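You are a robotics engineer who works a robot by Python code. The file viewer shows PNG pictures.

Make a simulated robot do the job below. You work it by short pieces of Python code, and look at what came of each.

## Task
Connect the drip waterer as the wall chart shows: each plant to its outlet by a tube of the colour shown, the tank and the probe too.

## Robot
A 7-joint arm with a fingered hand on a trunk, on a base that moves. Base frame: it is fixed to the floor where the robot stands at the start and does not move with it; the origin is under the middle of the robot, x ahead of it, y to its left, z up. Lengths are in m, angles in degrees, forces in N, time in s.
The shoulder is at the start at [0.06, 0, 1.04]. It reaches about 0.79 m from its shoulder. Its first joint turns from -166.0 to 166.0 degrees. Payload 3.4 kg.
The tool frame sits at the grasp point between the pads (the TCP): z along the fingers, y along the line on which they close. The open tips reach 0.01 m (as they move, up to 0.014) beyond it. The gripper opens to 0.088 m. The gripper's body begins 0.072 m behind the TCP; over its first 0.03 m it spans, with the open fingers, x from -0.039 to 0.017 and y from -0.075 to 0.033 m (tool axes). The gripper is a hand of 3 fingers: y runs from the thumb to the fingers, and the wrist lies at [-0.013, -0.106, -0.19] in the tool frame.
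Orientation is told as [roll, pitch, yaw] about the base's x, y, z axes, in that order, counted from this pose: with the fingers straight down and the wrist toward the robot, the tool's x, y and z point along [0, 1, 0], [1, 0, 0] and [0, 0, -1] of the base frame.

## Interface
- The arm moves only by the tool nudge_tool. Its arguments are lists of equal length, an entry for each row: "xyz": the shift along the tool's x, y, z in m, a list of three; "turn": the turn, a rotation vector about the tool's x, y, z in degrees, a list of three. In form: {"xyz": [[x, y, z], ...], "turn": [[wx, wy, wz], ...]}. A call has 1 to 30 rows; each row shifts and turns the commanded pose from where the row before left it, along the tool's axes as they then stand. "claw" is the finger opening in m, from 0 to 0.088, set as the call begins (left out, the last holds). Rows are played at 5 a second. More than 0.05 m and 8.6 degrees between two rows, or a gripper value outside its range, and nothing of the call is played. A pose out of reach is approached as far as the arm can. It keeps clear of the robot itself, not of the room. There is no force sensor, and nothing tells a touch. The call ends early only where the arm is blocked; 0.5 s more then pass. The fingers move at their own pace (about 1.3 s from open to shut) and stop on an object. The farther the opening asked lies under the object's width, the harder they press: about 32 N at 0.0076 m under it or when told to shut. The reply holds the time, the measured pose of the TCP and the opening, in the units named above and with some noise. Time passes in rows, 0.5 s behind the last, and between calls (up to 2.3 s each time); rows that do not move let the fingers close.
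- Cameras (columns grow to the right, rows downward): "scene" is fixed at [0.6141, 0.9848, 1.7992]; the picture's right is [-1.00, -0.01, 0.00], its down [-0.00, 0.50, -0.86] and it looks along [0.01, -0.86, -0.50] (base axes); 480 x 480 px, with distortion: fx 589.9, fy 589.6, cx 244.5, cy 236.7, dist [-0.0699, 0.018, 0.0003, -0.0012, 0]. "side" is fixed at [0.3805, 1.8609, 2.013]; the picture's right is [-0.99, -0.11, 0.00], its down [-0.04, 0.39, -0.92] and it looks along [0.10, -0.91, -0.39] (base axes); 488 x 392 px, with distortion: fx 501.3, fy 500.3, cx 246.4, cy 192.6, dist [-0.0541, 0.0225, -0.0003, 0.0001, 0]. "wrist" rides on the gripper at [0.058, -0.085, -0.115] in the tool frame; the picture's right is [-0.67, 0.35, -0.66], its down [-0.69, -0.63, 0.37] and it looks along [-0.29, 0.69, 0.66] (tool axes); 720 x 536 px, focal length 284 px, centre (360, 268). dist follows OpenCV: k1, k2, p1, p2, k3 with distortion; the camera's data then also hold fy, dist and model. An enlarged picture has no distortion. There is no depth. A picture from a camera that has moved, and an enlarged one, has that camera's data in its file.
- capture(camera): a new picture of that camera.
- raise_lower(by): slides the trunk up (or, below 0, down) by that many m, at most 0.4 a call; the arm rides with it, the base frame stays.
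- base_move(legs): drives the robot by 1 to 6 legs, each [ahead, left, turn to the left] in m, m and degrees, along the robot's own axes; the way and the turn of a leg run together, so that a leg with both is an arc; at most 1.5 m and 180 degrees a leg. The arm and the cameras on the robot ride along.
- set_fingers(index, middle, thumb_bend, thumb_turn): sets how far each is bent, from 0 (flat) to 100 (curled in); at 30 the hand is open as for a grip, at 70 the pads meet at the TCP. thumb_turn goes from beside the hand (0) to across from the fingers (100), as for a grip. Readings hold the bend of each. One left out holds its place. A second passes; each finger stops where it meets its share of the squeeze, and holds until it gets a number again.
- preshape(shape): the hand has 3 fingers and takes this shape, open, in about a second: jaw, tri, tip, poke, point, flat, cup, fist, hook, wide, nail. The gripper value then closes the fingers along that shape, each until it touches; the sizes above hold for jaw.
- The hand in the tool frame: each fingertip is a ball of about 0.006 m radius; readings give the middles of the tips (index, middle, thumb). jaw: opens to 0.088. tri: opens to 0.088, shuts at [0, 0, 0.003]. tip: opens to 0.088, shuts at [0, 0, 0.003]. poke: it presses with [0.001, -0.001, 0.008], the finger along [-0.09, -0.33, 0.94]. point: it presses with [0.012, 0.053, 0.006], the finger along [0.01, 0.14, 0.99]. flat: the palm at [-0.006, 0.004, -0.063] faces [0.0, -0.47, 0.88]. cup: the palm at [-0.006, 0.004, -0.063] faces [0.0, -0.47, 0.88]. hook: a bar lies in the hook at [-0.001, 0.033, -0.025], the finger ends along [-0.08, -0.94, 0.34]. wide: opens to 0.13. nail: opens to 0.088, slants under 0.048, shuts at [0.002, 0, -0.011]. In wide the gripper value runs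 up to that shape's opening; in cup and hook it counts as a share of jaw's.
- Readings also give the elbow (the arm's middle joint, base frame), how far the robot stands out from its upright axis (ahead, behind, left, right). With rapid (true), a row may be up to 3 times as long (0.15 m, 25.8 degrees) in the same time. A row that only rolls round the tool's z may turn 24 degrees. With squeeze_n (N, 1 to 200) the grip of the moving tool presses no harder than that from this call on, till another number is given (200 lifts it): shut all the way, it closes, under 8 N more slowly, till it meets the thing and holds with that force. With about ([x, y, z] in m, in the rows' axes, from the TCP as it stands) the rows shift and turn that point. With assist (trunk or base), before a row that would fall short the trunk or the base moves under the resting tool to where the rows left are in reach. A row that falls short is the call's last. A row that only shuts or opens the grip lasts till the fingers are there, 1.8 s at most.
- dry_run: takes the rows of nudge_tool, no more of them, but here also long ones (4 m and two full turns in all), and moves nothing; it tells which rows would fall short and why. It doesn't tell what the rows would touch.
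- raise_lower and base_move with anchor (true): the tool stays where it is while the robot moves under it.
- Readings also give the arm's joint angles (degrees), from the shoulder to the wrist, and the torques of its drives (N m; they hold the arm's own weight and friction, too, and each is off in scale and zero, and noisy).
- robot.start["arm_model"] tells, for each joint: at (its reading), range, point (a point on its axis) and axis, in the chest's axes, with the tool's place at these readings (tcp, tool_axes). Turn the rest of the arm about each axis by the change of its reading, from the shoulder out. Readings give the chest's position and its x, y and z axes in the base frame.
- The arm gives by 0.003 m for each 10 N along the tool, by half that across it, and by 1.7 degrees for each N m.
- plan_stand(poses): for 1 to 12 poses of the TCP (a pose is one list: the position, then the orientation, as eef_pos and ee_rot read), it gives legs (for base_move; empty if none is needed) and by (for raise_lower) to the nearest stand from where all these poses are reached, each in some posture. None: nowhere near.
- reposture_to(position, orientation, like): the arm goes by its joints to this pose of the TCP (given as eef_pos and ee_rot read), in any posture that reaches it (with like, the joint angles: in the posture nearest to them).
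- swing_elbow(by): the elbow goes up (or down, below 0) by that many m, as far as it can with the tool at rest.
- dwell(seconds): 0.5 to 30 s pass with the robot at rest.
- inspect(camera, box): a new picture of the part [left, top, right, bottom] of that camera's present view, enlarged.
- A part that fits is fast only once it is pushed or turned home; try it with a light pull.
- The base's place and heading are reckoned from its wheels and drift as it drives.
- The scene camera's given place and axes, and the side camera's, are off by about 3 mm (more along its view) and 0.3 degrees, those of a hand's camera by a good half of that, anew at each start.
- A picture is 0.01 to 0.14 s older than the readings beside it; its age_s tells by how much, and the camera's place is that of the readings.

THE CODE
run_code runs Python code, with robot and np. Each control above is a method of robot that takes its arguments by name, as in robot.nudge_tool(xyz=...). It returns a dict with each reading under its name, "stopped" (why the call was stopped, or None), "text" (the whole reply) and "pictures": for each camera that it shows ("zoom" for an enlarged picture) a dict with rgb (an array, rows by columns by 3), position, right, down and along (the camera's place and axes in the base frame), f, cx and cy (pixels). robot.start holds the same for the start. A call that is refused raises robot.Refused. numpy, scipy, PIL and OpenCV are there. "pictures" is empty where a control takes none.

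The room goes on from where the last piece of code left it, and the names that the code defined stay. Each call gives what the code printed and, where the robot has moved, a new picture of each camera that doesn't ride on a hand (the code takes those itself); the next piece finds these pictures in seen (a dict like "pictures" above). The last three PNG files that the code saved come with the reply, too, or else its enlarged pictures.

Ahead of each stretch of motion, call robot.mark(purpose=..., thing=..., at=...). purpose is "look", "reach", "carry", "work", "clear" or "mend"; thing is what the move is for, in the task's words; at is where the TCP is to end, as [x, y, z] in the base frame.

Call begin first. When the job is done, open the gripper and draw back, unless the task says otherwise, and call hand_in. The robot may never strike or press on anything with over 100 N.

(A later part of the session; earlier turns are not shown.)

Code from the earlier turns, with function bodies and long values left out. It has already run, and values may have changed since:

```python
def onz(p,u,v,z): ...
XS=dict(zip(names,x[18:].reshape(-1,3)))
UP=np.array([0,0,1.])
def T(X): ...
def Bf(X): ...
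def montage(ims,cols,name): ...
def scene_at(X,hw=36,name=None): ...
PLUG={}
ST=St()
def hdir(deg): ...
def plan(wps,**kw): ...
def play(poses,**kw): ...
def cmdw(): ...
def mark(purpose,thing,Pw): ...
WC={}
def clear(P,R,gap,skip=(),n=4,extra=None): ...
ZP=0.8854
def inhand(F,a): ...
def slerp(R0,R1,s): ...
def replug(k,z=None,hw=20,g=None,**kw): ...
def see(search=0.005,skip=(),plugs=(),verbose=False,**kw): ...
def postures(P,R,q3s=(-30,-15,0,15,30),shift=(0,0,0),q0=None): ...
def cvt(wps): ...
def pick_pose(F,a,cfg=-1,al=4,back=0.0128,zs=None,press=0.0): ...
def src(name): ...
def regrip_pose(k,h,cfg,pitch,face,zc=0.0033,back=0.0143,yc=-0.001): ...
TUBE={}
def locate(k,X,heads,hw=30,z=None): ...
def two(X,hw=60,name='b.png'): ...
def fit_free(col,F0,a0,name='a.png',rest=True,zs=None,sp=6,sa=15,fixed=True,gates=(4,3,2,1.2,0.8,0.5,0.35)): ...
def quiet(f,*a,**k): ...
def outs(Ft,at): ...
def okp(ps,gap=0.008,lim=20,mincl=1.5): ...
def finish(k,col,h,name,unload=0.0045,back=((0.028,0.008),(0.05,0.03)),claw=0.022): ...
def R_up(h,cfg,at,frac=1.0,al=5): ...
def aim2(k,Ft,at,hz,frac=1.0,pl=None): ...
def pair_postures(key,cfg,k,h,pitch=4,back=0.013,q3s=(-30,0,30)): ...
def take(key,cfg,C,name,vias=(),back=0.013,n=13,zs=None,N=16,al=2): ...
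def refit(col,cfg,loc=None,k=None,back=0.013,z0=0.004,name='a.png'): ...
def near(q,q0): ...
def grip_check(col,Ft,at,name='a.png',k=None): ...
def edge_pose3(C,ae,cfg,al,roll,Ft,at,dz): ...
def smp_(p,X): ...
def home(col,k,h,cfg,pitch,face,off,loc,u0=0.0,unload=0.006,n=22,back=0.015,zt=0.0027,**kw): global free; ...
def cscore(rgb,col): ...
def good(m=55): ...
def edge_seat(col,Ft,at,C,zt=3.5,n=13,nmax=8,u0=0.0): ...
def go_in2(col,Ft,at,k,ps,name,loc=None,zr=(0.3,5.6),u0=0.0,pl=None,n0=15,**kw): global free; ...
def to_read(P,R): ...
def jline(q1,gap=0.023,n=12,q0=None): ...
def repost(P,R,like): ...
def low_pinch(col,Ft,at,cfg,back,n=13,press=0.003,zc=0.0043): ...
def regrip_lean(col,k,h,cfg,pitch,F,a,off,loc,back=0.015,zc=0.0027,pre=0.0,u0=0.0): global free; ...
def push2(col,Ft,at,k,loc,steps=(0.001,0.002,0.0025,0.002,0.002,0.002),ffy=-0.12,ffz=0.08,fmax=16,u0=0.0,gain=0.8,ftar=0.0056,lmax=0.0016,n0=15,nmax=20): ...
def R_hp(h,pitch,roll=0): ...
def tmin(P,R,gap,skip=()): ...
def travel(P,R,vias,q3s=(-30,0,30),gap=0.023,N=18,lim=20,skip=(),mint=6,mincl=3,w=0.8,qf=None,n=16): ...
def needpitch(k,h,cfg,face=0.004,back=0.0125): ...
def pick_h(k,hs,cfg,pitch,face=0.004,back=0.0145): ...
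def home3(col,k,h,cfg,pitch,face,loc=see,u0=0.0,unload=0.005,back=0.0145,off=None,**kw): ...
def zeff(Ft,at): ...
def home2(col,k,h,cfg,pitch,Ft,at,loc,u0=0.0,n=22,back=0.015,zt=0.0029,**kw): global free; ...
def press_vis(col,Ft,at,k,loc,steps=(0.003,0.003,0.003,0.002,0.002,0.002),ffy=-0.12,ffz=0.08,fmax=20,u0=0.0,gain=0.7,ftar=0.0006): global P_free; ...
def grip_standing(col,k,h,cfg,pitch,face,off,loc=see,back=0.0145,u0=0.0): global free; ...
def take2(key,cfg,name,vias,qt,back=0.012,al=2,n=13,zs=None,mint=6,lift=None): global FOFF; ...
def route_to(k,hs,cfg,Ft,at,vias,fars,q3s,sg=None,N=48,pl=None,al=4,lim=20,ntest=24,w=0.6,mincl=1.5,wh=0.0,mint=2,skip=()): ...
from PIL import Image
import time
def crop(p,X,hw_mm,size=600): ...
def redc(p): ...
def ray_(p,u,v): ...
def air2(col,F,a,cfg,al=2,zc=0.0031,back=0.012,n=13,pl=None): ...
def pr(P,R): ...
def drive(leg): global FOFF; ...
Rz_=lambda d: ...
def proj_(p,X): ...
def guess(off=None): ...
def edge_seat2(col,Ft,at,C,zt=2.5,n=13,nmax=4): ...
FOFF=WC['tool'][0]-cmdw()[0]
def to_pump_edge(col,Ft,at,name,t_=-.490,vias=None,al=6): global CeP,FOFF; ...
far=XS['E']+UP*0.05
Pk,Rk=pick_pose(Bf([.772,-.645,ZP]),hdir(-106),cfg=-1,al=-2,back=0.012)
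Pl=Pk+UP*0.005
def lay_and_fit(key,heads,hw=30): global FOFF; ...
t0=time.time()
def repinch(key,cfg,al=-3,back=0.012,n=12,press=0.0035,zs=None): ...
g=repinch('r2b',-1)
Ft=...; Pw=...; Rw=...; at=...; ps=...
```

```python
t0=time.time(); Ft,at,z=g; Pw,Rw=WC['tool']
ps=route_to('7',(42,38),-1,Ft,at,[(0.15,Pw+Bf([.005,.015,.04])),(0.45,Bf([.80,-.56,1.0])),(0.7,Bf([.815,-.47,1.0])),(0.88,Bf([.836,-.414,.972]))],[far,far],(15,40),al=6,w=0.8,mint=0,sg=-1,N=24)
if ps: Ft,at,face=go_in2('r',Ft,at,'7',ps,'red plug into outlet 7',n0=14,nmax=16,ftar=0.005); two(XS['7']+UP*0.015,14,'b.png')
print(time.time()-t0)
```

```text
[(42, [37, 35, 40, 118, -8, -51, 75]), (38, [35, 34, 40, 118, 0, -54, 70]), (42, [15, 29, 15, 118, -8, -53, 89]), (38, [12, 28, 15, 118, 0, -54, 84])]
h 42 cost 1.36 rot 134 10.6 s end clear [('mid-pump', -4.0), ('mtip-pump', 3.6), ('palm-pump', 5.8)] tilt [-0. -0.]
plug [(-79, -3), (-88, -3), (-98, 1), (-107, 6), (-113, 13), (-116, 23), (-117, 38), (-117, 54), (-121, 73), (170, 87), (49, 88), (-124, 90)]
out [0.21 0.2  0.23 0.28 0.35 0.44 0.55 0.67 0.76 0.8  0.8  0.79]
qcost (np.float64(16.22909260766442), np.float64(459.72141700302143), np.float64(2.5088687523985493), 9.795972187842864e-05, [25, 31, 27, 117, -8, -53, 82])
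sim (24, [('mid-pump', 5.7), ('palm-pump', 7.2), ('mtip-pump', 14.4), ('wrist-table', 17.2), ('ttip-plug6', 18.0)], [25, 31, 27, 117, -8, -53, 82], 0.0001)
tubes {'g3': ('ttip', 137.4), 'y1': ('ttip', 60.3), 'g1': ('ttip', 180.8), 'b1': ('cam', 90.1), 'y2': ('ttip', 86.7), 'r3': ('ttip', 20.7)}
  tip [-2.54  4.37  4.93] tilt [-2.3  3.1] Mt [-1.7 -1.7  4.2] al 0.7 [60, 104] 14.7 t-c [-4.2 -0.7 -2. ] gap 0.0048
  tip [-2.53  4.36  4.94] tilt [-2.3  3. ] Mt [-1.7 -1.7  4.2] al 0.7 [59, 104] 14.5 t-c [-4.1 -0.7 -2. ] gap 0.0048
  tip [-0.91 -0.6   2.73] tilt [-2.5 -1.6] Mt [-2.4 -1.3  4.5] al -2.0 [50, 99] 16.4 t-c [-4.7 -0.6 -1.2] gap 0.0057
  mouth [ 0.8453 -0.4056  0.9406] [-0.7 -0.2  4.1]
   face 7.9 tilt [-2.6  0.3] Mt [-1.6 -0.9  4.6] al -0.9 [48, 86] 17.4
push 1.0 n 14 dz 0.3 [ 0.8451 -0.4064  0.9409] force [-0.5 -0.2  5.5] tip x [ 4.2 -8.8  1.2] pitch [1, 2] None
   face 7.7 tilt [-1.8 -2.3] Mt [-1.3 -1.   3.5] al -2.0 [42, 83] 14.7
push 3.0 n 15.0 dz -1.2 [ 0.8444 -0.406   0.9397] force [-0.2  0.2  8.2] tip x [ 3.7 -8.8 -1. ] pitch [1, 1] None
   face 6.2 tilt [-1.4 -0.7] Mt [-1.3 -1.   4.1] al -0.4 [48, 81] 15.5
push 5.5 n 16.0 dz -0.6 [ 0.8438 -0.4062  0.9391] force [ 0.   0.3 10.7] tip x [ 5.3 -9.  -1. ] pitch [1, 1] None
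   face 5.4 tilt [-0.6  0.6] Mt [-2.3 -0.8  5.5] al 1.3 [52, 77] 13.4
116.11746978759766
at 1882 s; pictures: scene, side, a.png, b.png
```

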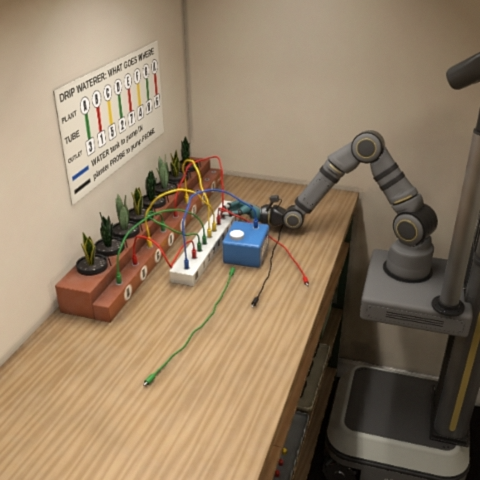

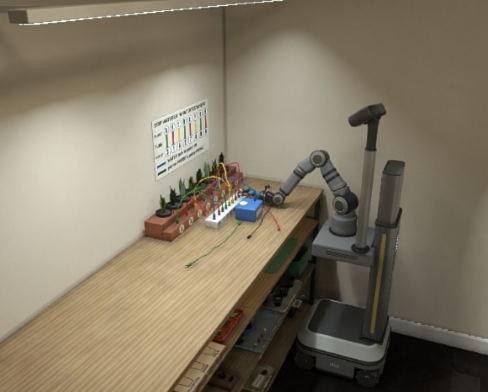

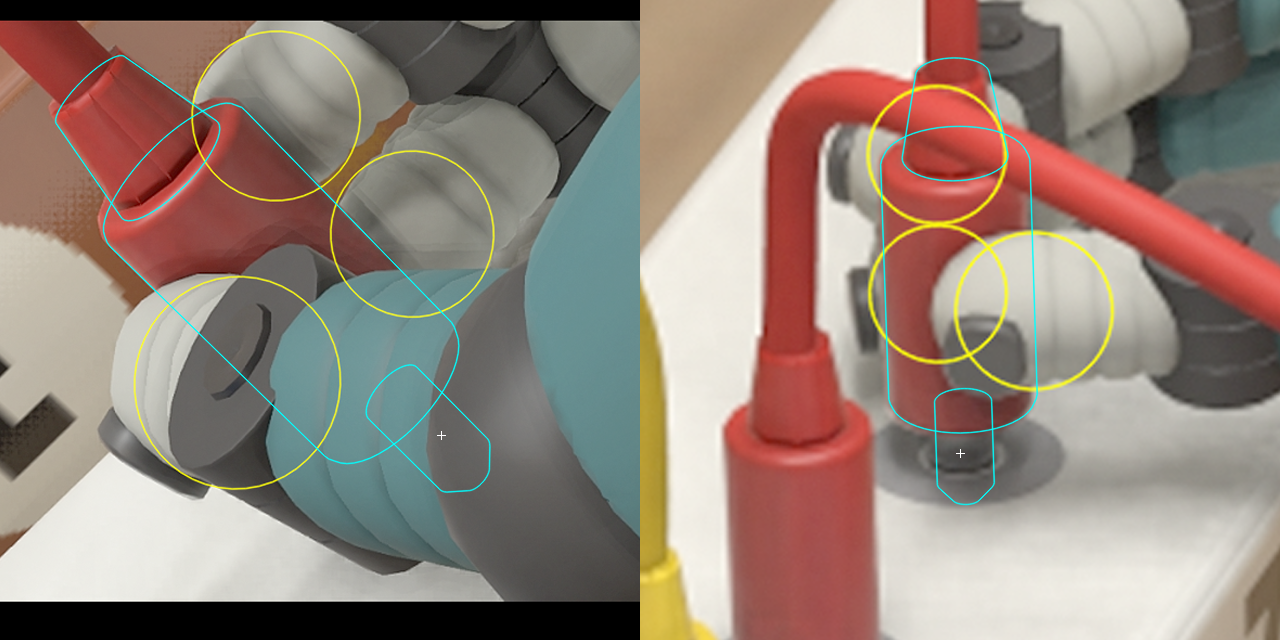

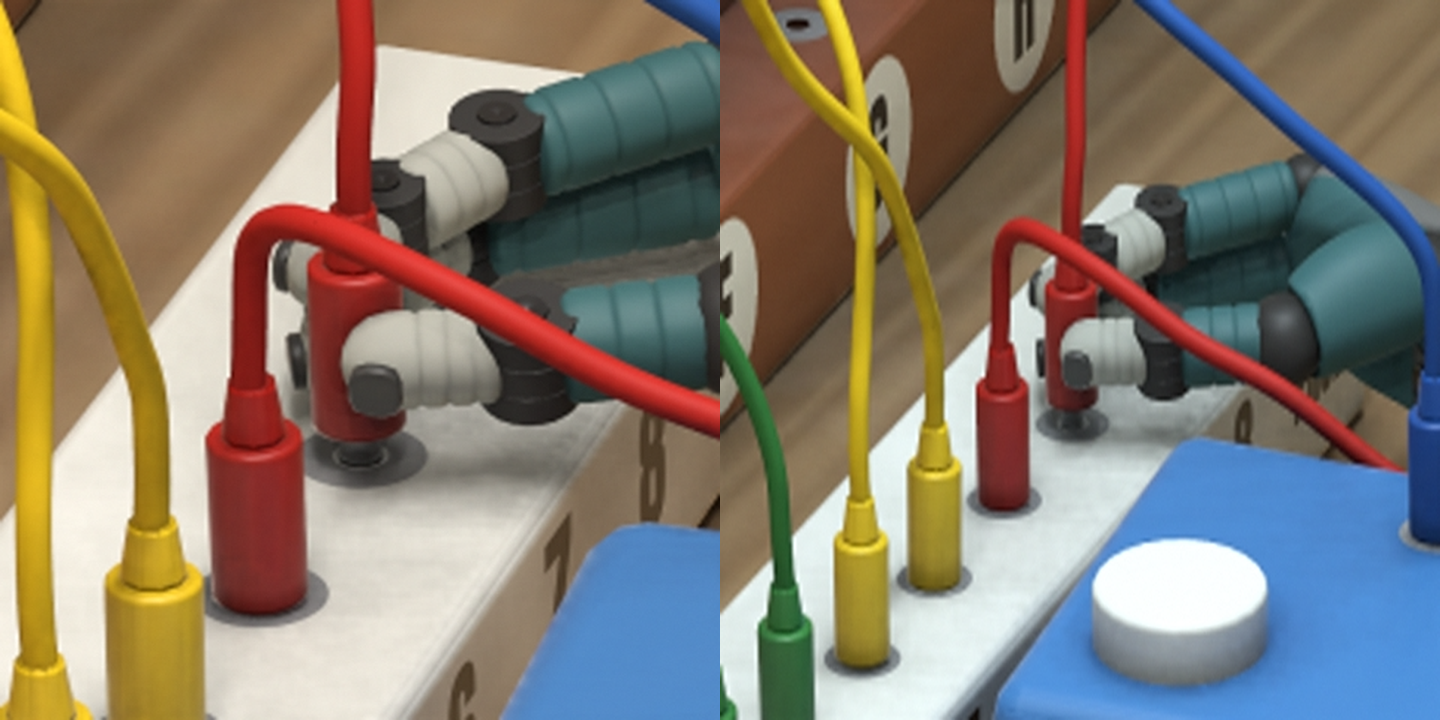

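```python
t0=time.time(); Ft,at,face=home3('r','7',42,-1,9,0.0053,unload=0.005,back=0.0145,off=Bf([-.004,-.0007,-.0016]))
if face is not None and face<0.0008:
    im=finish('7','r',42,'red plug in outlet 7',unload=0.008,back=((0.028,0.01),(0.06,0.035))); montage([im,replug('g2b',hw=16),replug('r3a',hw=16)],3,'c.png')
p=robot.inspect(camera='scene',box=[170,140,330,300])['pictures']['zoom']; Image.fromarray(p['rgb']).resize((1050,1050)).save('b.png')
print(time.time()-t0)
```

```text
clear [('mid-pump', 0.7), ('mtip-pump', 1.2), ('palm-pump', 8.8)]
  grip point [-0.9 -1.5  2.2] face [-0.5  0.3  5.3] tilt [ 0.1 -0.8] [54, 78] 17.8 t-c [-3.6  0.  -2.9]
   face 5.5 tilt [ 1.8 -0.4] Mt [-5.2 -0.6  4. ] al 10.4 [43, 87] 18.2
   zeff 3.0
   face 5.4 tilt [2.4 1.1] Mt [-5.8 -0.2  5.3] al 11.8 [38, 77] 15.2
push 3.0 dz -0.9 [ 0.8449 -0.4051  0.9425] force [-4.2 -1.3  5.2] tip x [ 5.9 -9.9  0.4] pitch [10, 0] None
   face 5.3 tilt [2.3 1.8] Mt [-5.1  0.1  5.4] al 12.7 [37, 78] 15.0
push 6.0 dz -1.9 [ 0.8438 -0.4053  0.9406] force [ 0.9 -1.6  9.6] tip x [  5.9 -10.1   2.1] pitch [10, 0] None
   face 4.7 tilt [0.6 2.4] Mt [-3.9 -0.7  4.8] al 12.3 [42, 78] 8.7
push 9.0 dz 0.7 [ 0.8437 -0.4038  0.9413] force [ 0.6 -2.6 14.5] tip x [  5.9 -10.    1.5] pitch [11, 0] None
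   face 4.7 tilt [ 1.8 -1.5] Mt [-2.8  0.1  3.4] al 10.8 [35, 77] 15.5
push 11.0 dz -5.3 [ 0.8438 -0.406   0.936 ] force [-0.5 -2.2 11.3] tip x [  5.9 -10.    1.5] pitch [11, 0] None
   face 0.9 tilt [0.5 0.1] Mt [-3.2 -0.1  3.8] al 11.6 [36, 70] 11.5
push 13.0 dz 0.1 [ 0.844  -0.4059  0.9361] force [-1.5 -2.3 16.1] tip x [  5.1 -10.    0.9] pitch [12, -1] None
   face -0.0 tilt [-0.1  1.9] Mt [-4.1  0.1  4.9] al 12.6 [38, 81] 11.8
unloaded [-2.4 -1.4  2.8] pull dz 2.5 [-5.5 -0.8 -6.3]
7 face - socket [ 0.25  0.08 -0.53] tilt [ 0.9 -0.3] [129] [0.05 0.35 0.21 0.6  0.43]
g2b [ 0.7424 -0.1874  0.8853] yaw -83.2 pitch -0.3 [116] 8.7
r3a [ 0.5315 -0.178   0.8855] yaw 112.7 pitch 0.3 [113] 10.6
139.67502403259277
at 1898 s; pictures: scene, side, a.png, c.png, b.png
```

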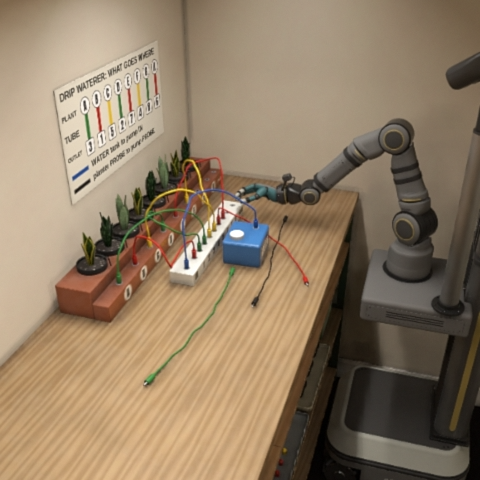

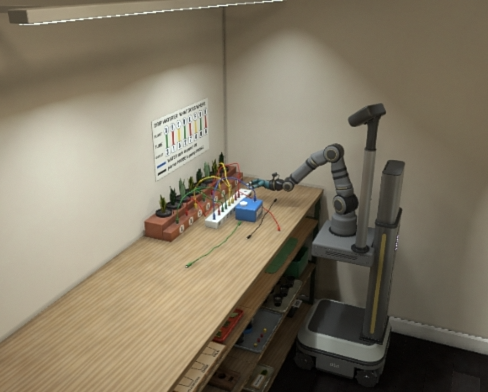

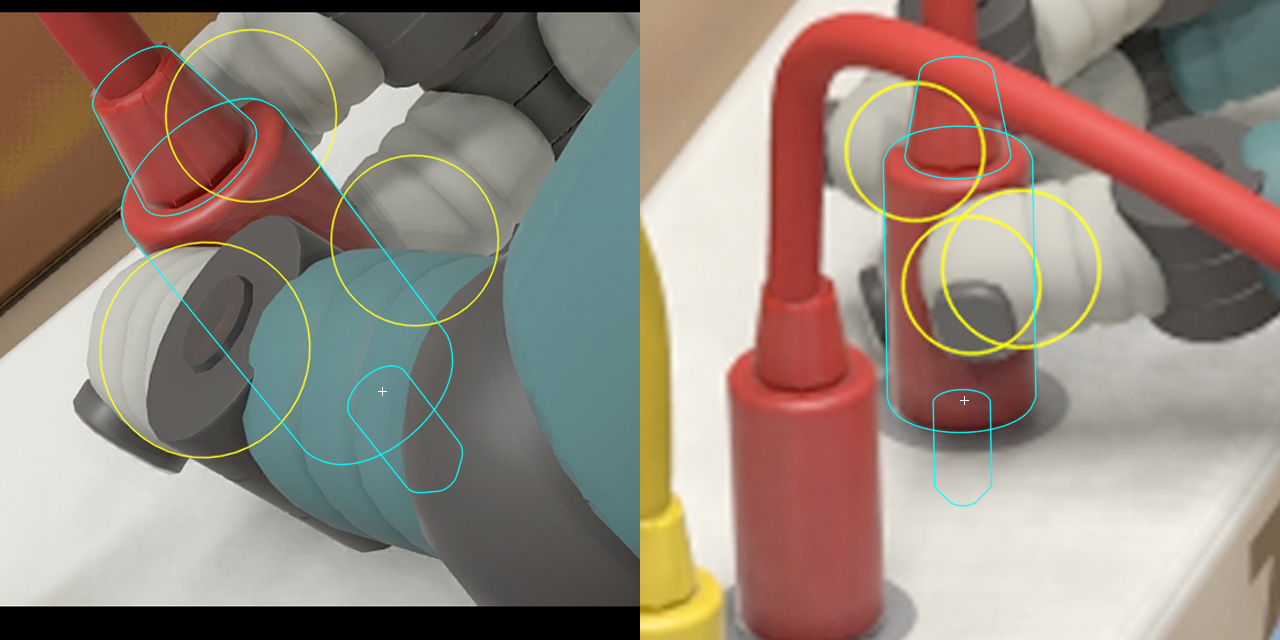

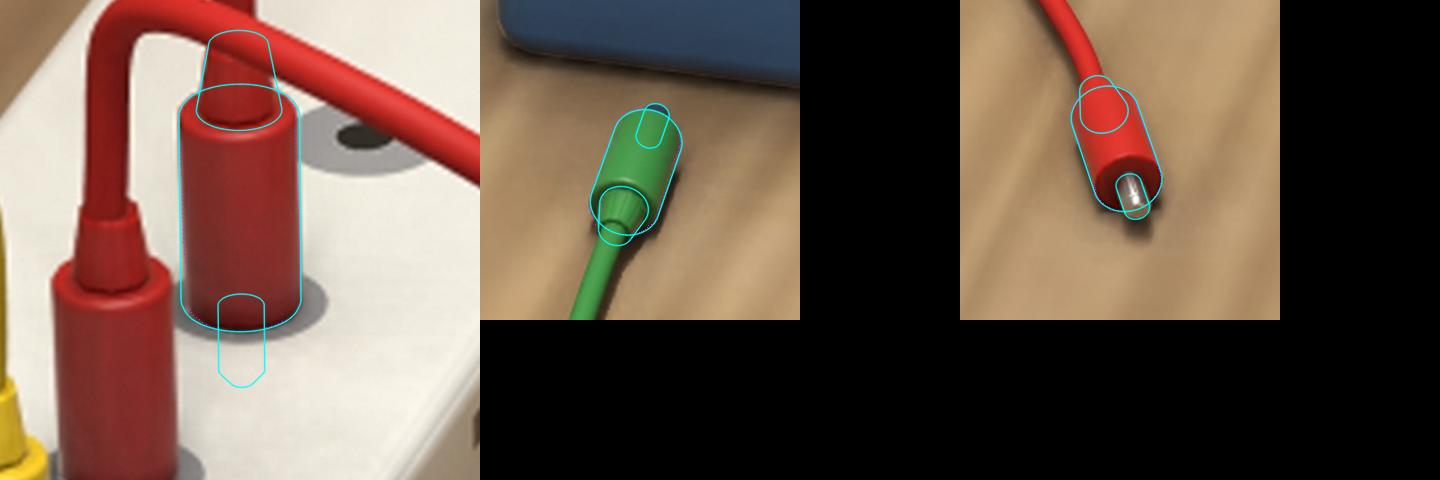

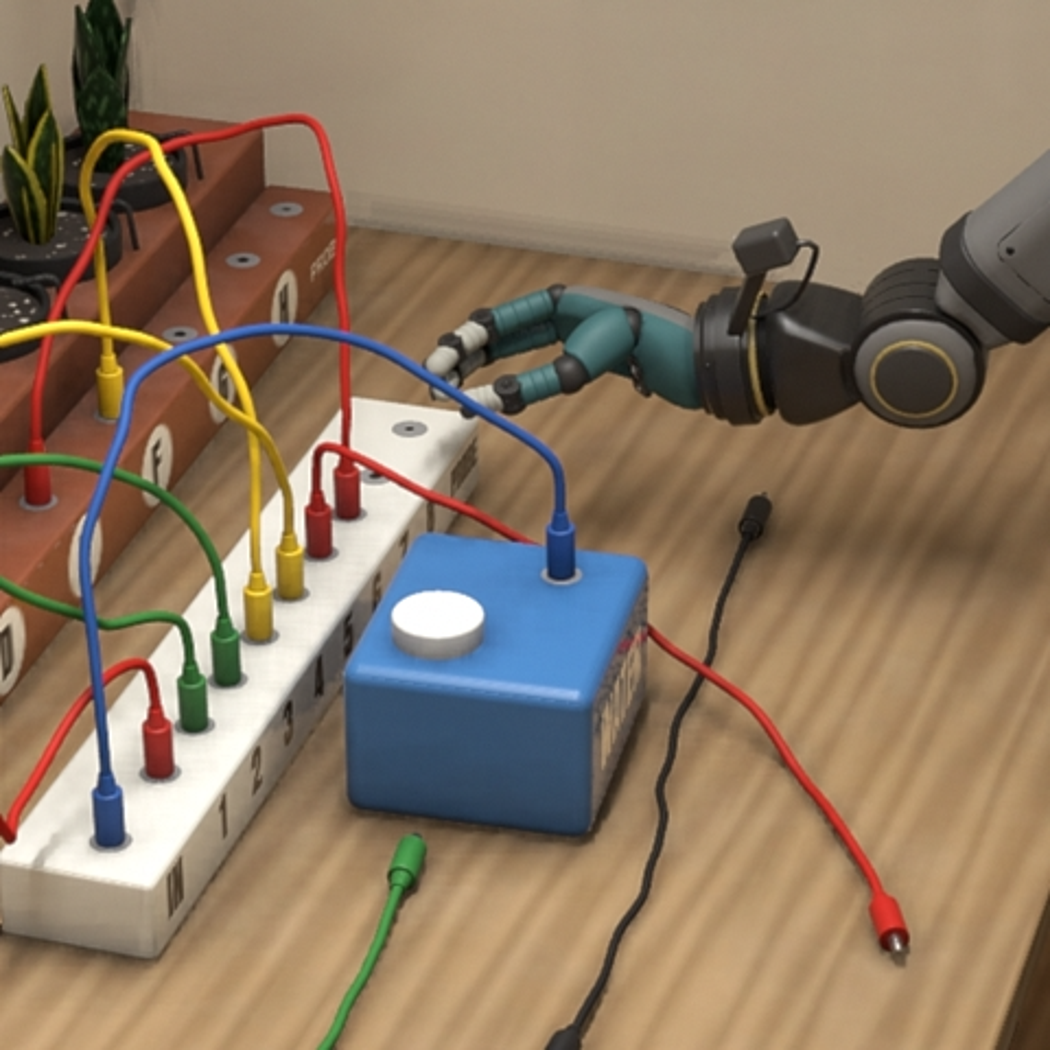

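```python
t0=time.time(); quiet(see); FOFF=WC['tool'][0]-cmdw()[0]
TUBE['r2']=np.vstack([np.linspace(XS['7']+UP*0.032,Bf([.845,-.405,1.11]),14),np.linspace(Bf([.845,-.405,1.11]),Bf([.94,-.38,1.08]),8),np.linspace(Bf([.94,-.38,1.08]),XS['E']+UP*0.032,10)])
F,a=PLUG['g2b']
for al in (-3,2,6):
    Pk,Rk=pick_pose(F,a,cfg=-1,al=al,back=0.012); print(al,[c for c in clear(Pk,Rk,0.022,n=6) if 'table' not in c[0]],tmin(Pk,Rk,0.022),tmin(Pk+UP*0.03,Rk,0.022))
C=pair_postures('g2b',-1,'G',40,pitch=8); C=pair_postures('r3a',-1,'H',25,pitch=6); print(ST.last['joint angles'])
for h in (30,36,42,48): print(h,[(p_,[x for x in clear(*regrip_pose('G',h,-1,p_,0.002,back=0.014),0.012,n=6) if x[0] not in('mid-ledge','mtip-ledge')][:2]) for p_ in (2,8)])
print(np.round(T(TUBE['b1'][::10]),3)); print(time.time()-t0)
```

```text
-3 [('palm-tank', 7.0), ('palm-cap', 12.8), ('mid-tank', 14.7), ('thumb-tank', 20.6)] (60.1, 'b1', 'flange') (56.9, 'g1', 'mid')
2 [('palm-tank', 13.8), ('mid-tank', 20.6), ('palm-cap', 20.9), ('mid-pump', 23.9)] (65.3, 'g1', 'mid') (57.5, 'g1', 'mid')
6 [('palm-tank', 19.2), ('mid-pump', 24.5), ('mid-tank', 25.2), ('mtip-tank', 25.6)] (66.4, 'g1', 'mid') (58.6, 'g1', 'mid')
5 6 [(313, [-13, 30, 30, 84, -48, 46, 55], [33, 56, 30, 67, -41, -21, 97]), (344, [-13, 30, 30, 84, -48, 46, 55], [16, 53, 0, 67, -40, -29, 119]), (349, [-35, 27, 0, 84, -28, 40, 45], [16, 53, 0, 67, -40, -29, 119])]
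3 5 [(678, [-20, 34, 30, 78, 1, 104, -154], [36, 59, 30, 64, -13, -22, 72]), (681, [-20, 34, 30, 78, 1, 104, -154], [20, 55, 0, 64, 162, 25, -78]), (700, [-61, 34, -30, 78, -157, -108, 7], [3, 59, -30, 64, -18, -29, 127])]
[32.0, 13.7, 26.1, 126.0, -16.1, -37.9, 88.6]
30 [(2, [('flange-pump', 5.1), ('mid-box', 10.1)]), (8, [('itip-box', 9.6), ('itip-pots', 10.6)])]
36 [(2, [('mid-box', 7.4), ('mid-pots', 8.4)]), (8, [('mid-box', 8.0), ('itip-box', 8.5)])]
42 [(2, [('mid-box', 4.7), ('mid-pots', 5.7)]), (8, [('mid-box', 5.3), ('mid-pots', 6.3)])]
48 [(2, [('mid-box', 2.2), ('mid-pots', 3.2)]), (8, [('mid-box', 2.7), ('mid-pots', 3.7)])]
[[ 0.847 -0.109  0.952]
 [ 0.85  -0.113  0.998]
 [ 0.857 -0.129  1.036]
 [ 0.86  -0.158  1.069]
 [ 0.852 -0.198  1.094]
 [ 0.82  -0.234  1.1  ]
 [ 0.783 -0.259  1.087]
 [ 0.755 -0.275  1.064]
 [ 0.728 -0.287  1.041]
 [ 0.71  -0.3    1.016]]
6.11287784576416
at 1898 s; pictures: 8721_zoom.png, 8722_zoom.png, 8723_zoom.png
```

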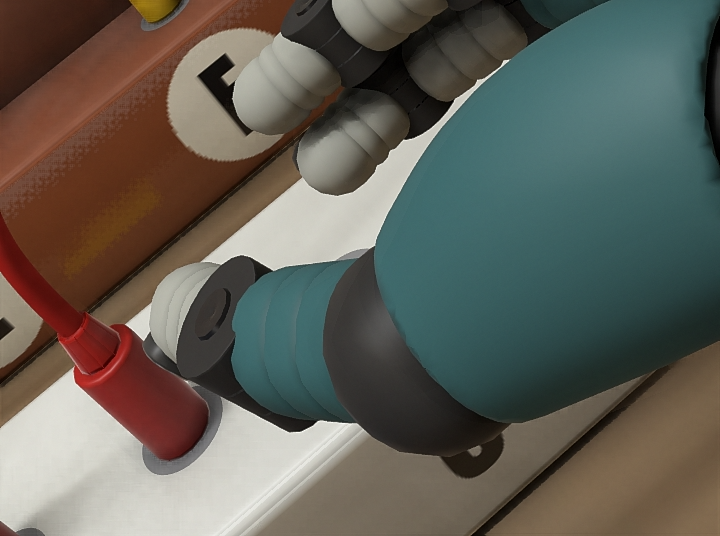

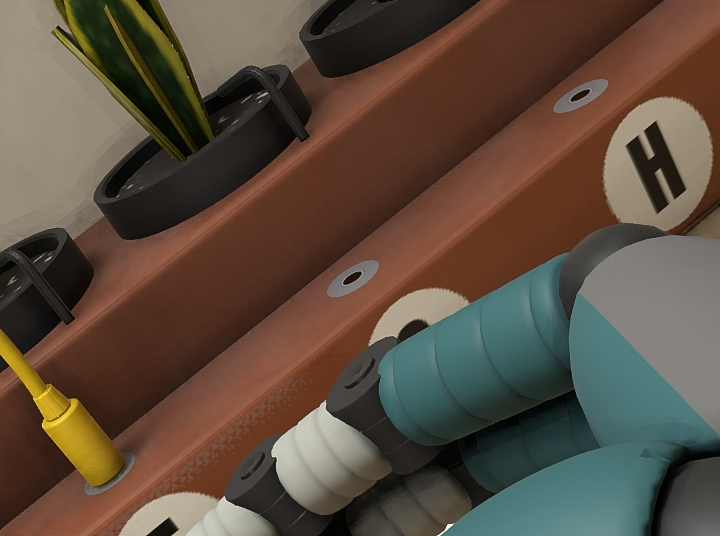

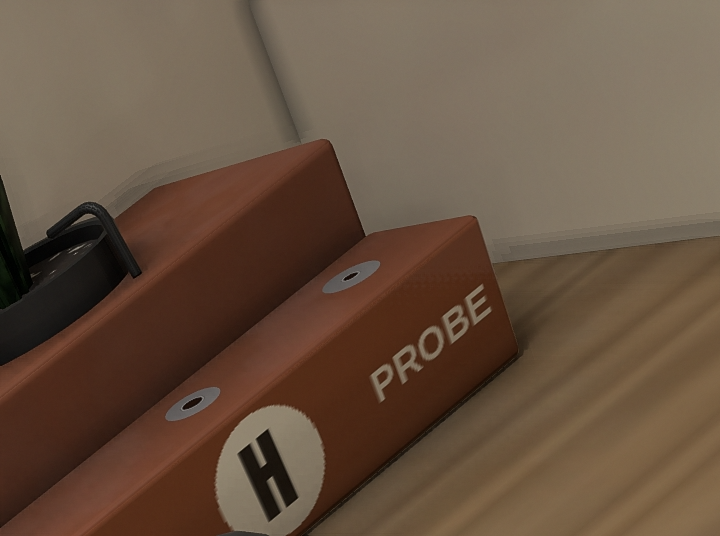

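```python
def take3(key,cfg,name,vias,qt,back=0.012,al=-2,n=12,zs=None,mint=6,press=0.0035,up=0.02):
    global FOFF
    F,a=PLUG[key]; Pk,Rk=pick_pose(F,a,cfg=cfg,al=al,back=back,zs=zs); Pa=Pk+UP*0.016; qt=np.array(qt,float)
    ps=travel(Pa,Rk,list(vias)+[(0.88,Pa+UP*up)],q3s=(qt[2]-20,qt[2],qt[2]+20),qf=lambda q:np.abs(q-qt)[4:].max()<70,mint=mint,N=18)
    if ps is None: return None
    mark('reach',name,Pk); r=quiet(play,ps,claw=0.022,squeeze_n=20); print(r['stopped'],r['joint angles'])
    if r['stopped']: return None
    quiet(see); F,a=fit_free(key[0],F,a,zs=zs,name='c.png'); PLUG[key]=(F,a); FOFF=WC['tool'][0]-cmdw()[0]; Ft,at=inhand(F,a); print(np.round(Ft*1000,1),np.round(at,3),np.round(T(FOFF)*1000,1))
    if WC['ne'][0]<50: return None
    Ft,at,z,al_=low_pinch(key[0],Ft,at,cfg,back,n=n,press=press); print(ST.last['fingertips'],'mean out',round(outs(Ft,at),2))
    return (Ft,at,z) if good() else None
t0=time.time(); g=take3('g2b',-1,'green plug for plant G',[(0.18,Bf([.72,-.47,1.02])),(0.42,Bf([.62,-.37,1.04])),(0.62,Bf([.64,-.21,1.02])),(0.76,Bf([.725,-.165,.985]))],[-20,29,20,84,-42,44,52],al=-1,up=0.03)
print(time.time()-t0)
```

```text
[[-19, 27, 20, 87, -39, 40, 52], [-4, 31, 40, 87, -53, 45, 59], [-34, 26, 0, 87, -26, 36, 44]]
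no path [(11, 0.026), (17, 0.015), (10, 0.034), (13, 0.091), (18, 0.019), (13, 0.075), (12, 0.041), (17, 0.052)]
8.387188196182251
at 1898 s; pictures: none, as the robot has not moved
```

```python
t0=time.time(); g=take3('g2b',-1,'green plug for plant G',[(0.25,Bf([.76,-.47,1.06])),(0.5,Bf([.64,-.41,1.10])),(0.66,Bf([.63,-.24,1.06])),(0.78,Bf([.715,-.165,.99]))],[-20,29,20,84,-42,44,52],al=-1,up=0.03)
print(time.time()-t0)
```

```text
[[-19, 27, 20, 87, -39, 40, 52], [-4, 31, 40, 87, -53, 45, 59], [-34, 26, 0, 87, -26, 36, 44]]
qcost (np.float64(11.313486455035457), np.float64(424.4386054280802), np.float64(0.3900714701423008), 7.238352688309651e-05, [-8, 30, 35, 86, -50, 44, 57])
sim (21, [('mtip-table', 19.3), ('mid-tank', 21.1), ('palm-tank', 21.9), ('mid-pump', 23.9), ('thumb-tank', 25.1)], [-8, 30, 35, 86, -50, 44, 57], 0.0001)
tubes {'g3': ('mid', 77.4), 'y1': ('palm', 109.2), 'g1': ('mid', 54.8), 'b1': ('flange', 62.0), 'y2': ('mid', 109.9), 'r3': ('ttip', 69.6), 'r2': ('ttip', 50.6)}
None [12.3, 45.8, 69.4, 86.8, 103.4, -58.5, -113.2]
[ 0.7437 -0.1857  0.8856] head -76.0 slope 11.7 [112, 59] 19.2 [0.11 0.15 0.18 0.58 0.81]
[-12.3   1.   20.4] [-0.976  0.123  0.182] [-2.1 -2.  -1.8]
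down [ 0.7412 -0.1718  0.8904] [-2.4 -1.5 -0.3] None
  t 1910.9 z 5.21 al -1.6 ay -0.08 face x -14.6 out [1.4 1.1 1.9] n [50, 37] gap 0.0056
[[0.0044, 0.0088, 0.004], [-0.009, 0.0086, 0.0039], [0.0003, -0.0111, 0.0033]] mean out 1.59
27.524775743484497
at 1911 s; pictures: scene, side, c.png, a.png
```

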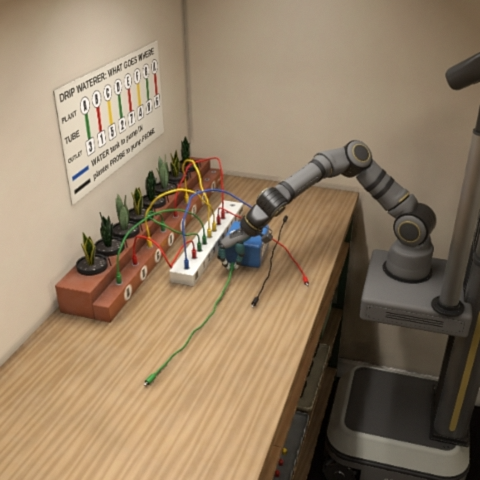

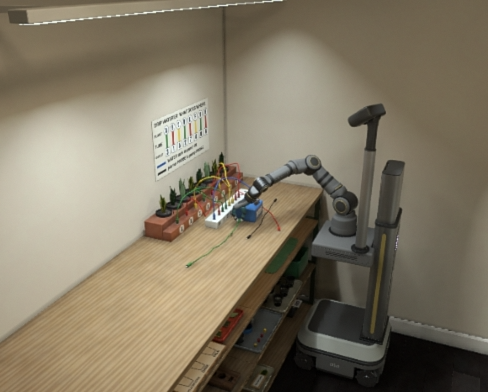

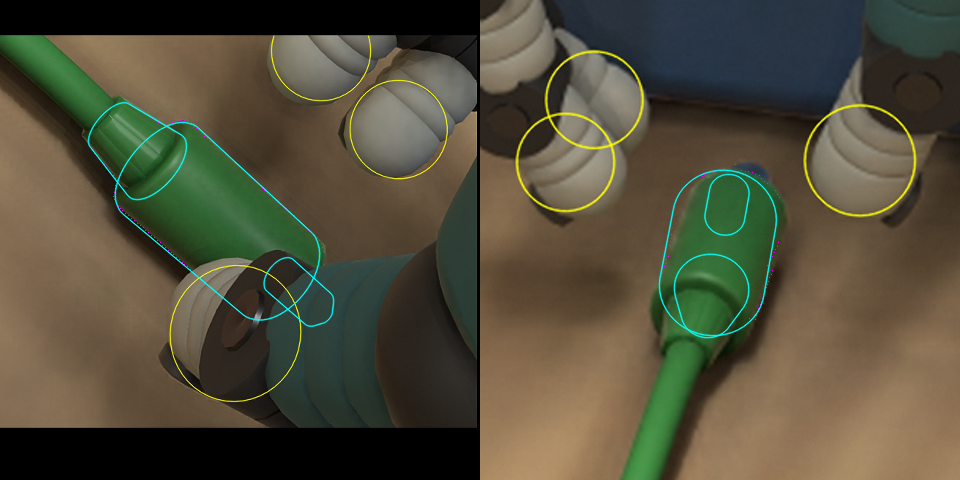

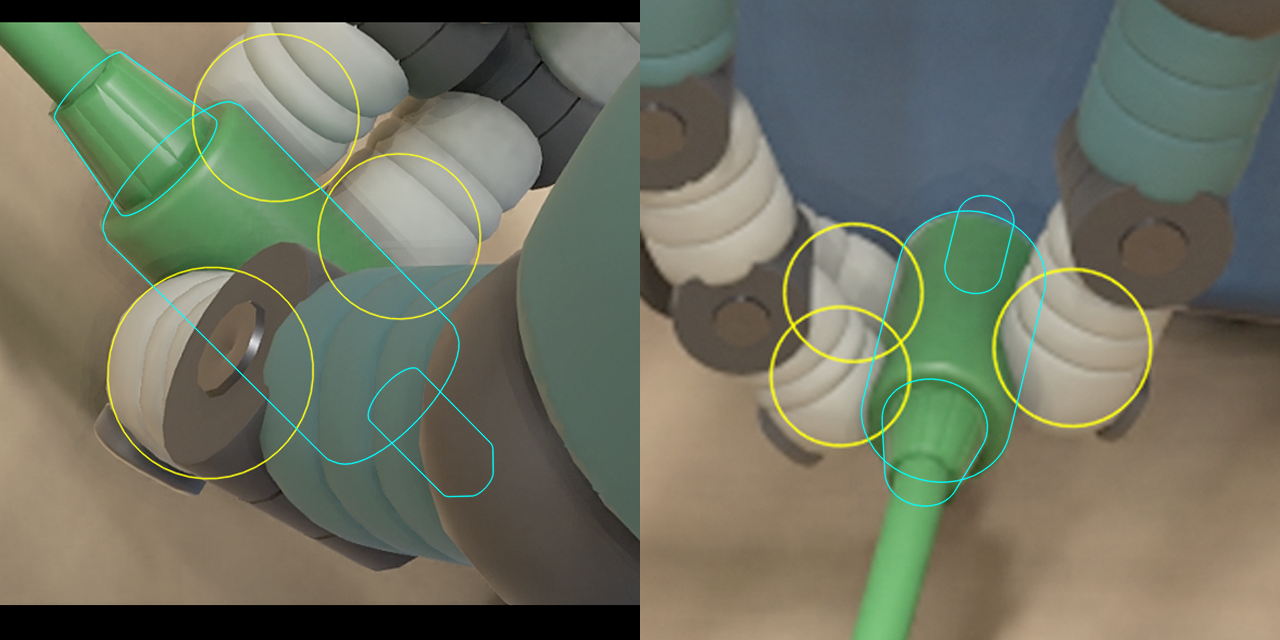

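```python
t0=time.time(); Ft,at,z=g; Pw,Rw=WC['tool']; Pd,Rd=pick_pose(Bf([.64,-.665,ZP]),hdir(-84),cfg=-1,al=0,back=0.012); Pd=Pd+UP*0.05
ps=travel(Pd,Rd,[(0.12,Pw+Bf([-.012,.006,.025])),(0.3,Bf([.645,-.17,.945])),(0.45,Bf([.602,-.25,.945])),(0.72,Bf([.60,-.47,.94]))],q3s=(30,55,75),gap=0.008,N=18,mincl=3,mint=5,n=26,w=0.9,qf=lambda q:q[5]<0)
if ps:
    mark('carry','green plug for outlet 8',Pd); r=quiet(play,ps); print(r['stopped'],r['joint angles']); Ft,at,z,al_=grip_check('g',Ft,at); print('mean out',outs(Ft,at))
    p=robot.inspect(camera='scene',box=[190,160,340,310])['pictures']['zoom']; Image.fromarray(p['rgb']).resize((900,900)).save('b.png')
print(time.time()-t0)
```

```text
[[70, 4, 30, 110, -146, -45, 114], [93, 6, 55, 110, -150, -44, 117], [110, 11, 75, 110, -160, -42, 124]]
qcost (np.float64(12.415389384633286), np.float64(983.963953709731), np.float64(33.99745737983456), 6.359396908543699e-05, [145, -28, 90, 110, -113, -65, 96])
sim (49, [('mid-tank', 24.4), ('cam-table', 24.6), ('mtip-table', 24.7), ('thumb-tank', 25.0), ('palm-tank', 26.8)], [145, -28, 90, 110, -113, -65, 96], 0.0001)
tubes {'g3': ('mid', 82.6), 'y1': ('palm', 117.4), 'g1': ('mid', 61.0), 'b1': ('flange', 57.9), 'y2': ('mid', 114.6), 'r3': ('mid', 64.7), 'r2': ('mid', 199.4)}
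None [-65.7, -25.2, -92.4, 109.3, -4.7, 40.4, -36.9]
  t 1923.6 z 5.21 al -1.6 ay -0.11 face x -14.5 out [2.2 3.2 4.5] n [0, 0] gap 0.0
mean out 3.597881462563728
44.960508823394775
at 1924 s; pictures: scene, side, a.png, b.png
```

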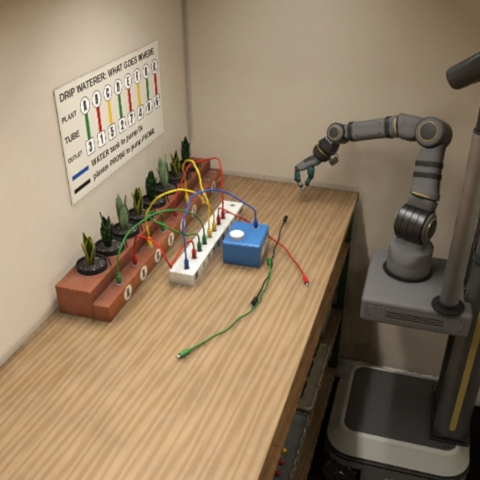

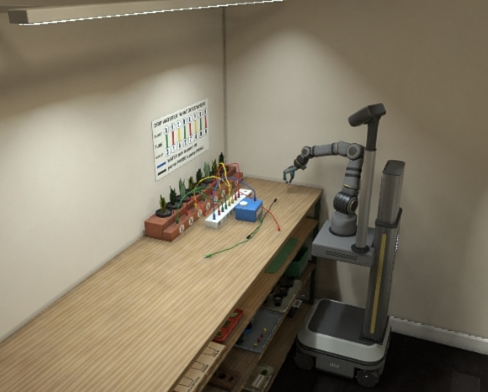

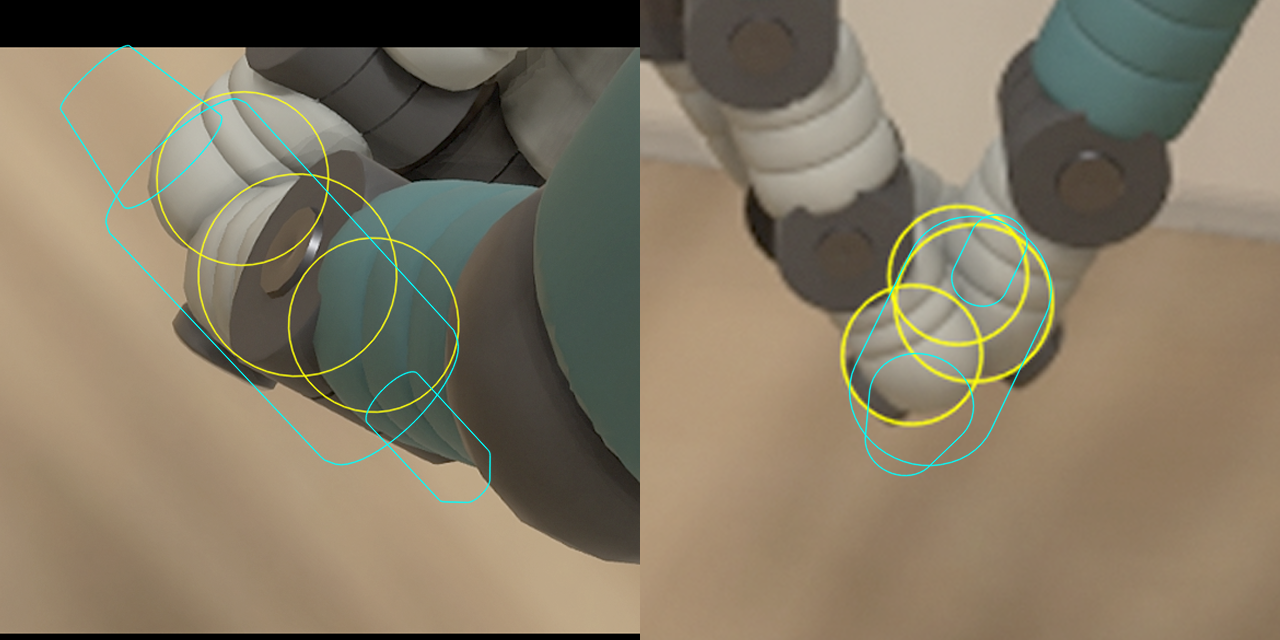

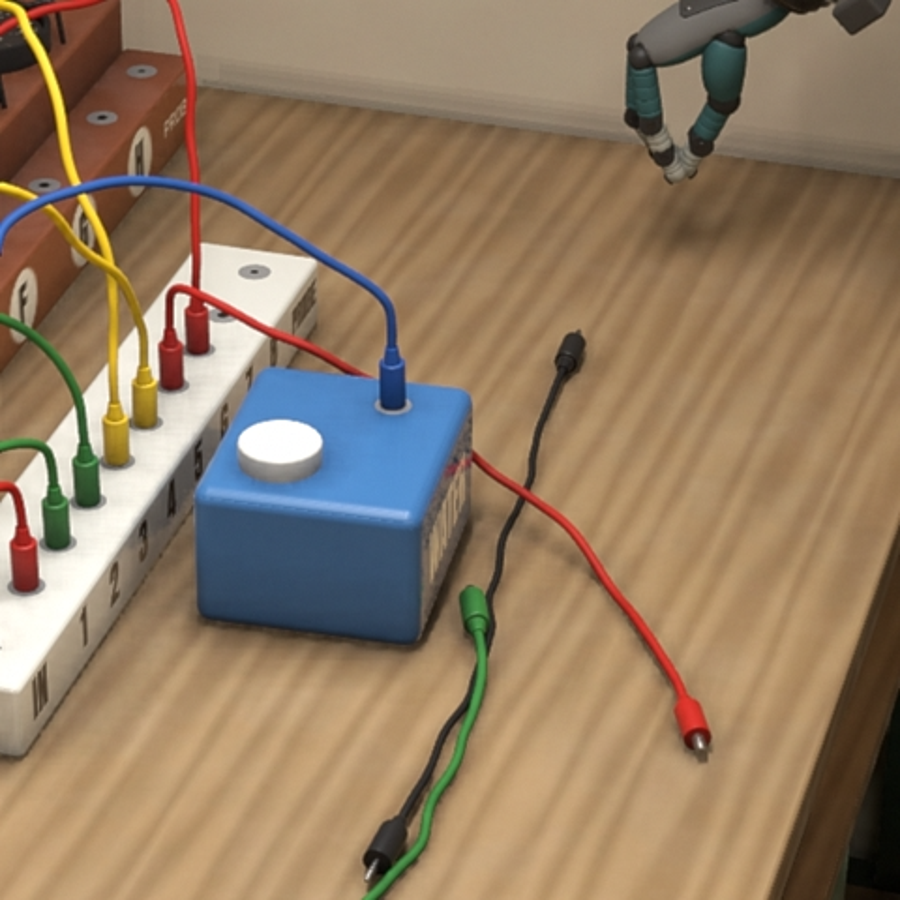

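```python
t0=time.time(); i1=locate('g2b',Bf([.655,-.25,ZP]),(-85,-70,-55),hw=35); F,a=PLUG['g2b']; two(F-0.012*a,16,'b.png')
Pk,Rk=pick_pose(F,a,cfg=-1,al=-2,back=0.012); print(clear(Pk,Rk,0.022,n=5),tmin(Pk,Rk,0.022))
Pb=Pk+Bf([-.03,-.03,.10]); Q_=[q for q in postures(Pb,Rk,q3s=(0,20))]; print([np.round(q).astype(int).tolist() for q in Q_]); qb=min(Q_,key=lambda q:abs(q[4])); print(jline(qb,gap=0.01,n=8))
print(src('flat_track')); print(src('find_plug')); print(src('track')[:2600]); print(time.time()-t0)
```

```text
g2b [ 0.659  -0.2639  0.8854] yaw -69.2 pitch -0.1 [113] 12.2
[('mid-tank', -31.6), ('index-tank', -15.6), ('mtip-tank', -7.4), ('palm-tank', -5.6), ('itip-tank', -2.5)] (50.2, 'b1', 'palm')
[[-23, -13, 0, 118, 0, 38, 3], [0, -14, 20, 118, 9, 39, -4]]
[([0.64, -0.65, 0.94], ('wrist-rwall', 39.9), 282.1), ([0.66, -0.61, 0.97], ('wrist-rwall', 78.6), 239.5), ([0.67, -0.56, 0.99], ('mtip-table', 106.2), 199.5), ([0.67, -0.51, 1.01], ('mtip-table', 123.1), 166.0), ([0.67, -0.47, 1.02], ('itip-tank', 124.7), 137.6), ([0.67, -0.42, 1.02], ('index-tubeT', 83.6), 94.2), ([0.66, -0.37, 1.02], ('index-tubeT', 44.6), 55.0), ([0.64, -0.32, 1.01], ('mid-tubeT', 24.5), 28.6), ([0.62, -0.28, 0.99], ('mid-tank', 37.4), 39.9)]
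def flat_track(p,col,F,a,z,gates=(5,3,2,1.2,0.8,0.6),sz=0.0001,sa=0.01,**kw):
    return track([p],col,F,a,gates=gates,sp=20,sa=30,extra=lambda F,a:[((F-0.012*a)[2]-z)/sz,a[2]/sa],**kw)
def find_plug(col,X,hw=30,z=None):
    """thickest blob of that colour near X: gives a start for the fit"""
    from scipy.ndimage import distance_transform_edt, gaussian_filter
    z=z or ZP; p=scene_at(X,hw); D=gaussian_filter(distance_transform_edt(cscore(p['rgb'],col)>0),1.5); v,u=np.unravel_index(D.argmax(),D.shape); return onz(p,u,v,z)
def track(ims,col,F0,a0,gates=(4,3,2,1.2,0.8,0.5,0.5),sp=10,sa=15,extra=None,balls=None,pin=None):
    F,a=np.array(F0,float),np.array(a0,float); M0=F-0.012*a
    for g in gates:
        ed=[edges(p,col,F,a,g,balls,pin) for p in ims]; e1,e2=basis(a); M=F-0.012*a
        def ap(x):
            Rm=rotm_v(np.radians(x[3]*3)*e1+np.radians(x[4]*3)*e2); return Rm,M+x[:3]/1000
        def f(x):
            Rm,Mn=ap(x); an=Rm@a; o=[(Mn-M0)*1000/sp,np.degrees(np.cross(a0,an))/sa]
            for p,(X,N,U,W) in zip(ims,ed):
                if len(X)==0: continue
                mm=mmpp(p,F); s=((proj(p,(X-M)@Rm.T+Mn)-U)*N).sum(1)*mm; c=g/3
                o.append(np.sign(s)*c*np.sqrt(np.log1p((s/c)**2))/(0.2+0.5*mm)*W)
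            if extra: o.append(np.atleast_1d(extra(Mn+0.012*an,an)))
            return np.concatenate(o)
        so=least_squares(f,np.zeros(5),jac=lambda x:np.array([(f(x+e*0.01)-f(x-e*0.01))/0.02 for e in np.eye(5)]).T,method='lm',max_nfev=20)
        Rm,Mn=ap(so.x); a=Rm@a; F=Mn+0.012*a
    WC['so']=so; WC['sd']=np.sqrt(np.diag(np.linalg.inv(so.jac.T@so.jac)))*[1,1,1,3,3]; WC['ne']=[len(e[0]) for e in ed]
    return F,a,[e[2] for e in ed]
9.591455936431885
at 1924 s; pictures: b.png
```

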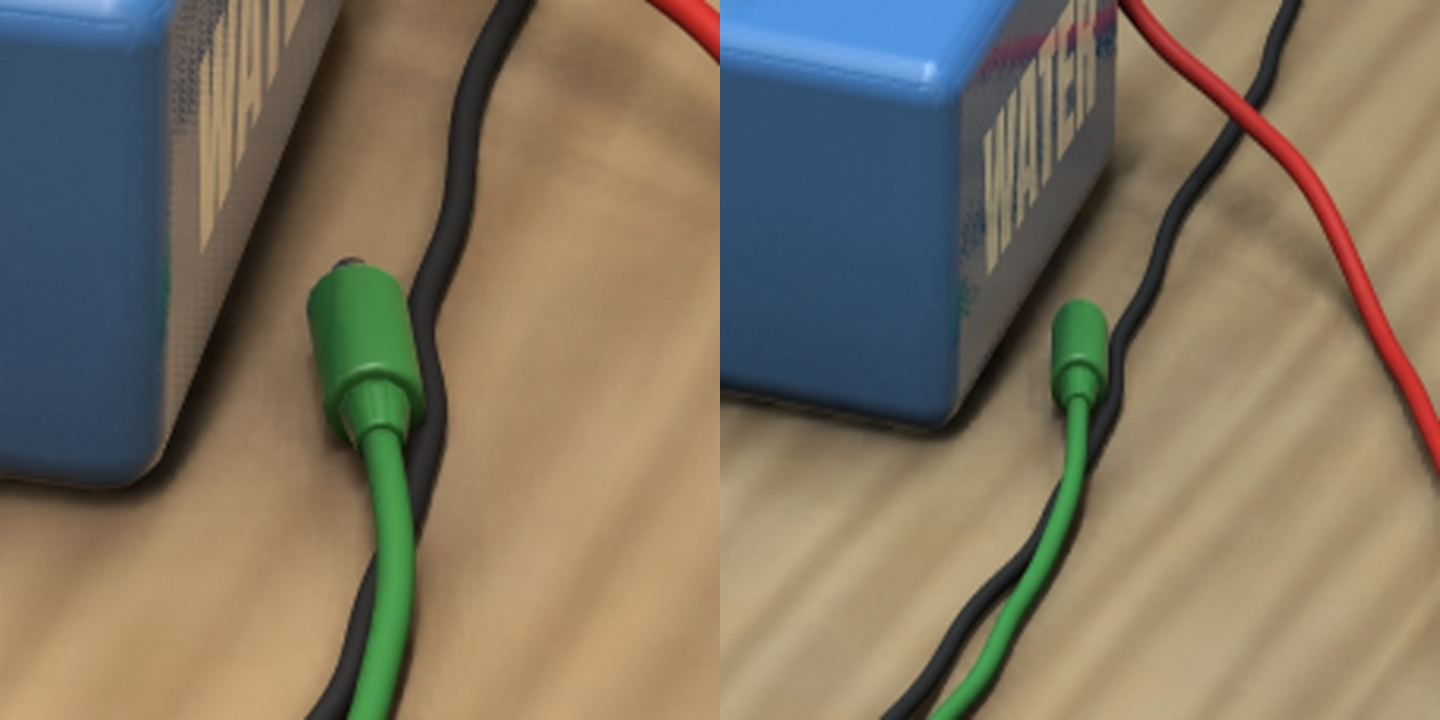

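```python
t0=time.time(); p=scene_at(Bf([.64,-.19,.884]),26); m=cscore(p['rgb'],'g')>0; pts=[]
for v in range(0,m.shape[0],6):
    u=np.nonzero(m[v])[0]
    if 3<len(u)<45: pts.append(T(onz(p,u.mean(),v,.8845)))
pts=np.array(pts); print(np.round(pts[::5],4).tolist()); sel=pts[np.abs(pts[:,1]+.19)<.016]; cg=np.polyfit(sel[:,1],sel[:,0],1); Qg=Bf([np.polyval(cg,-.192),-.192,ZP]); hg=np.degrees(np.arctan2(-1,-cg[0])); print(T(Qg),hg)
for al in (4,10,16):
    Pk,Rk=pick_pose(Qg,hdir(hg-4),cfg=-1,al=al,back=0.0); print(al,[c for c in clear(Pk,Rk,0.016,n=6) if 'table' not in c[0]],tmin(Pk,Rk,0.016))
Pk,Rk=pick_pose(Qg,hdir(hg-4),cfg=-1,al=10,back=0.0); Pb=Pk+Bf([-.025,0,.10]); Q_=postures(Pb,Rk,q3s=(0,)); qb=min(Q_,key=lambda q:abs(q[4])); J=jline(qb,gap=0.016,n=10); print(np.round(qb),min(j[1][1] for j in J),min(j[2] for j in J)); print(time.time()-t0)
```

```text
[[0.661, -0.2727, 0.8845], [0.6557, -0.2562, 0.8845], [0.6504, -0.2401, 0.8845], [0.6442, -0.2244, 0.8845], [0.6396, -0.2086, 0.8845], [0.6365, -0.1927, 0.8845], [0.6348, -0.1766, 0.8845], [0.6338, -0.1606, 0.8845], [0.6326, -0.1449, 0.8845], [0.6314, -0.1295, 0.8845], [0.6326, -0.1137, 0.8845], [0.6337, -0.0981, 0.8845], [0.6318, -0.0836, 0.8845], [0.6302, -0.0693, 0.8845]]
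[ 0.6366 -0.192   0.8854] -82.1119573458238
4 [('mid-tank', 6.3), ('palm-tank', 12.6), ('mtip-tank', 18.9), ('index-tank', 25.6)] (109.1, 'b1', 'palm')
10 [('mid-tank', 9.8), ('palm-tank', 18.8), ('mtip-tank', 18.9), ('index-tank', 26.6)] (116.2, 'b1', 'palm')
16 [('mid-tank', 11.4), ('mtip-tank', 19.0), ('palm-tank', 25.6), ('index-tank', 27.6)] (123.8, 'b1', 'palm')
[-50.   3.   0. 102. -39.  59.  58.] 15.0 18.1
1.845184326171875
at 1924 s; pictures: 8753_zoom.png
```

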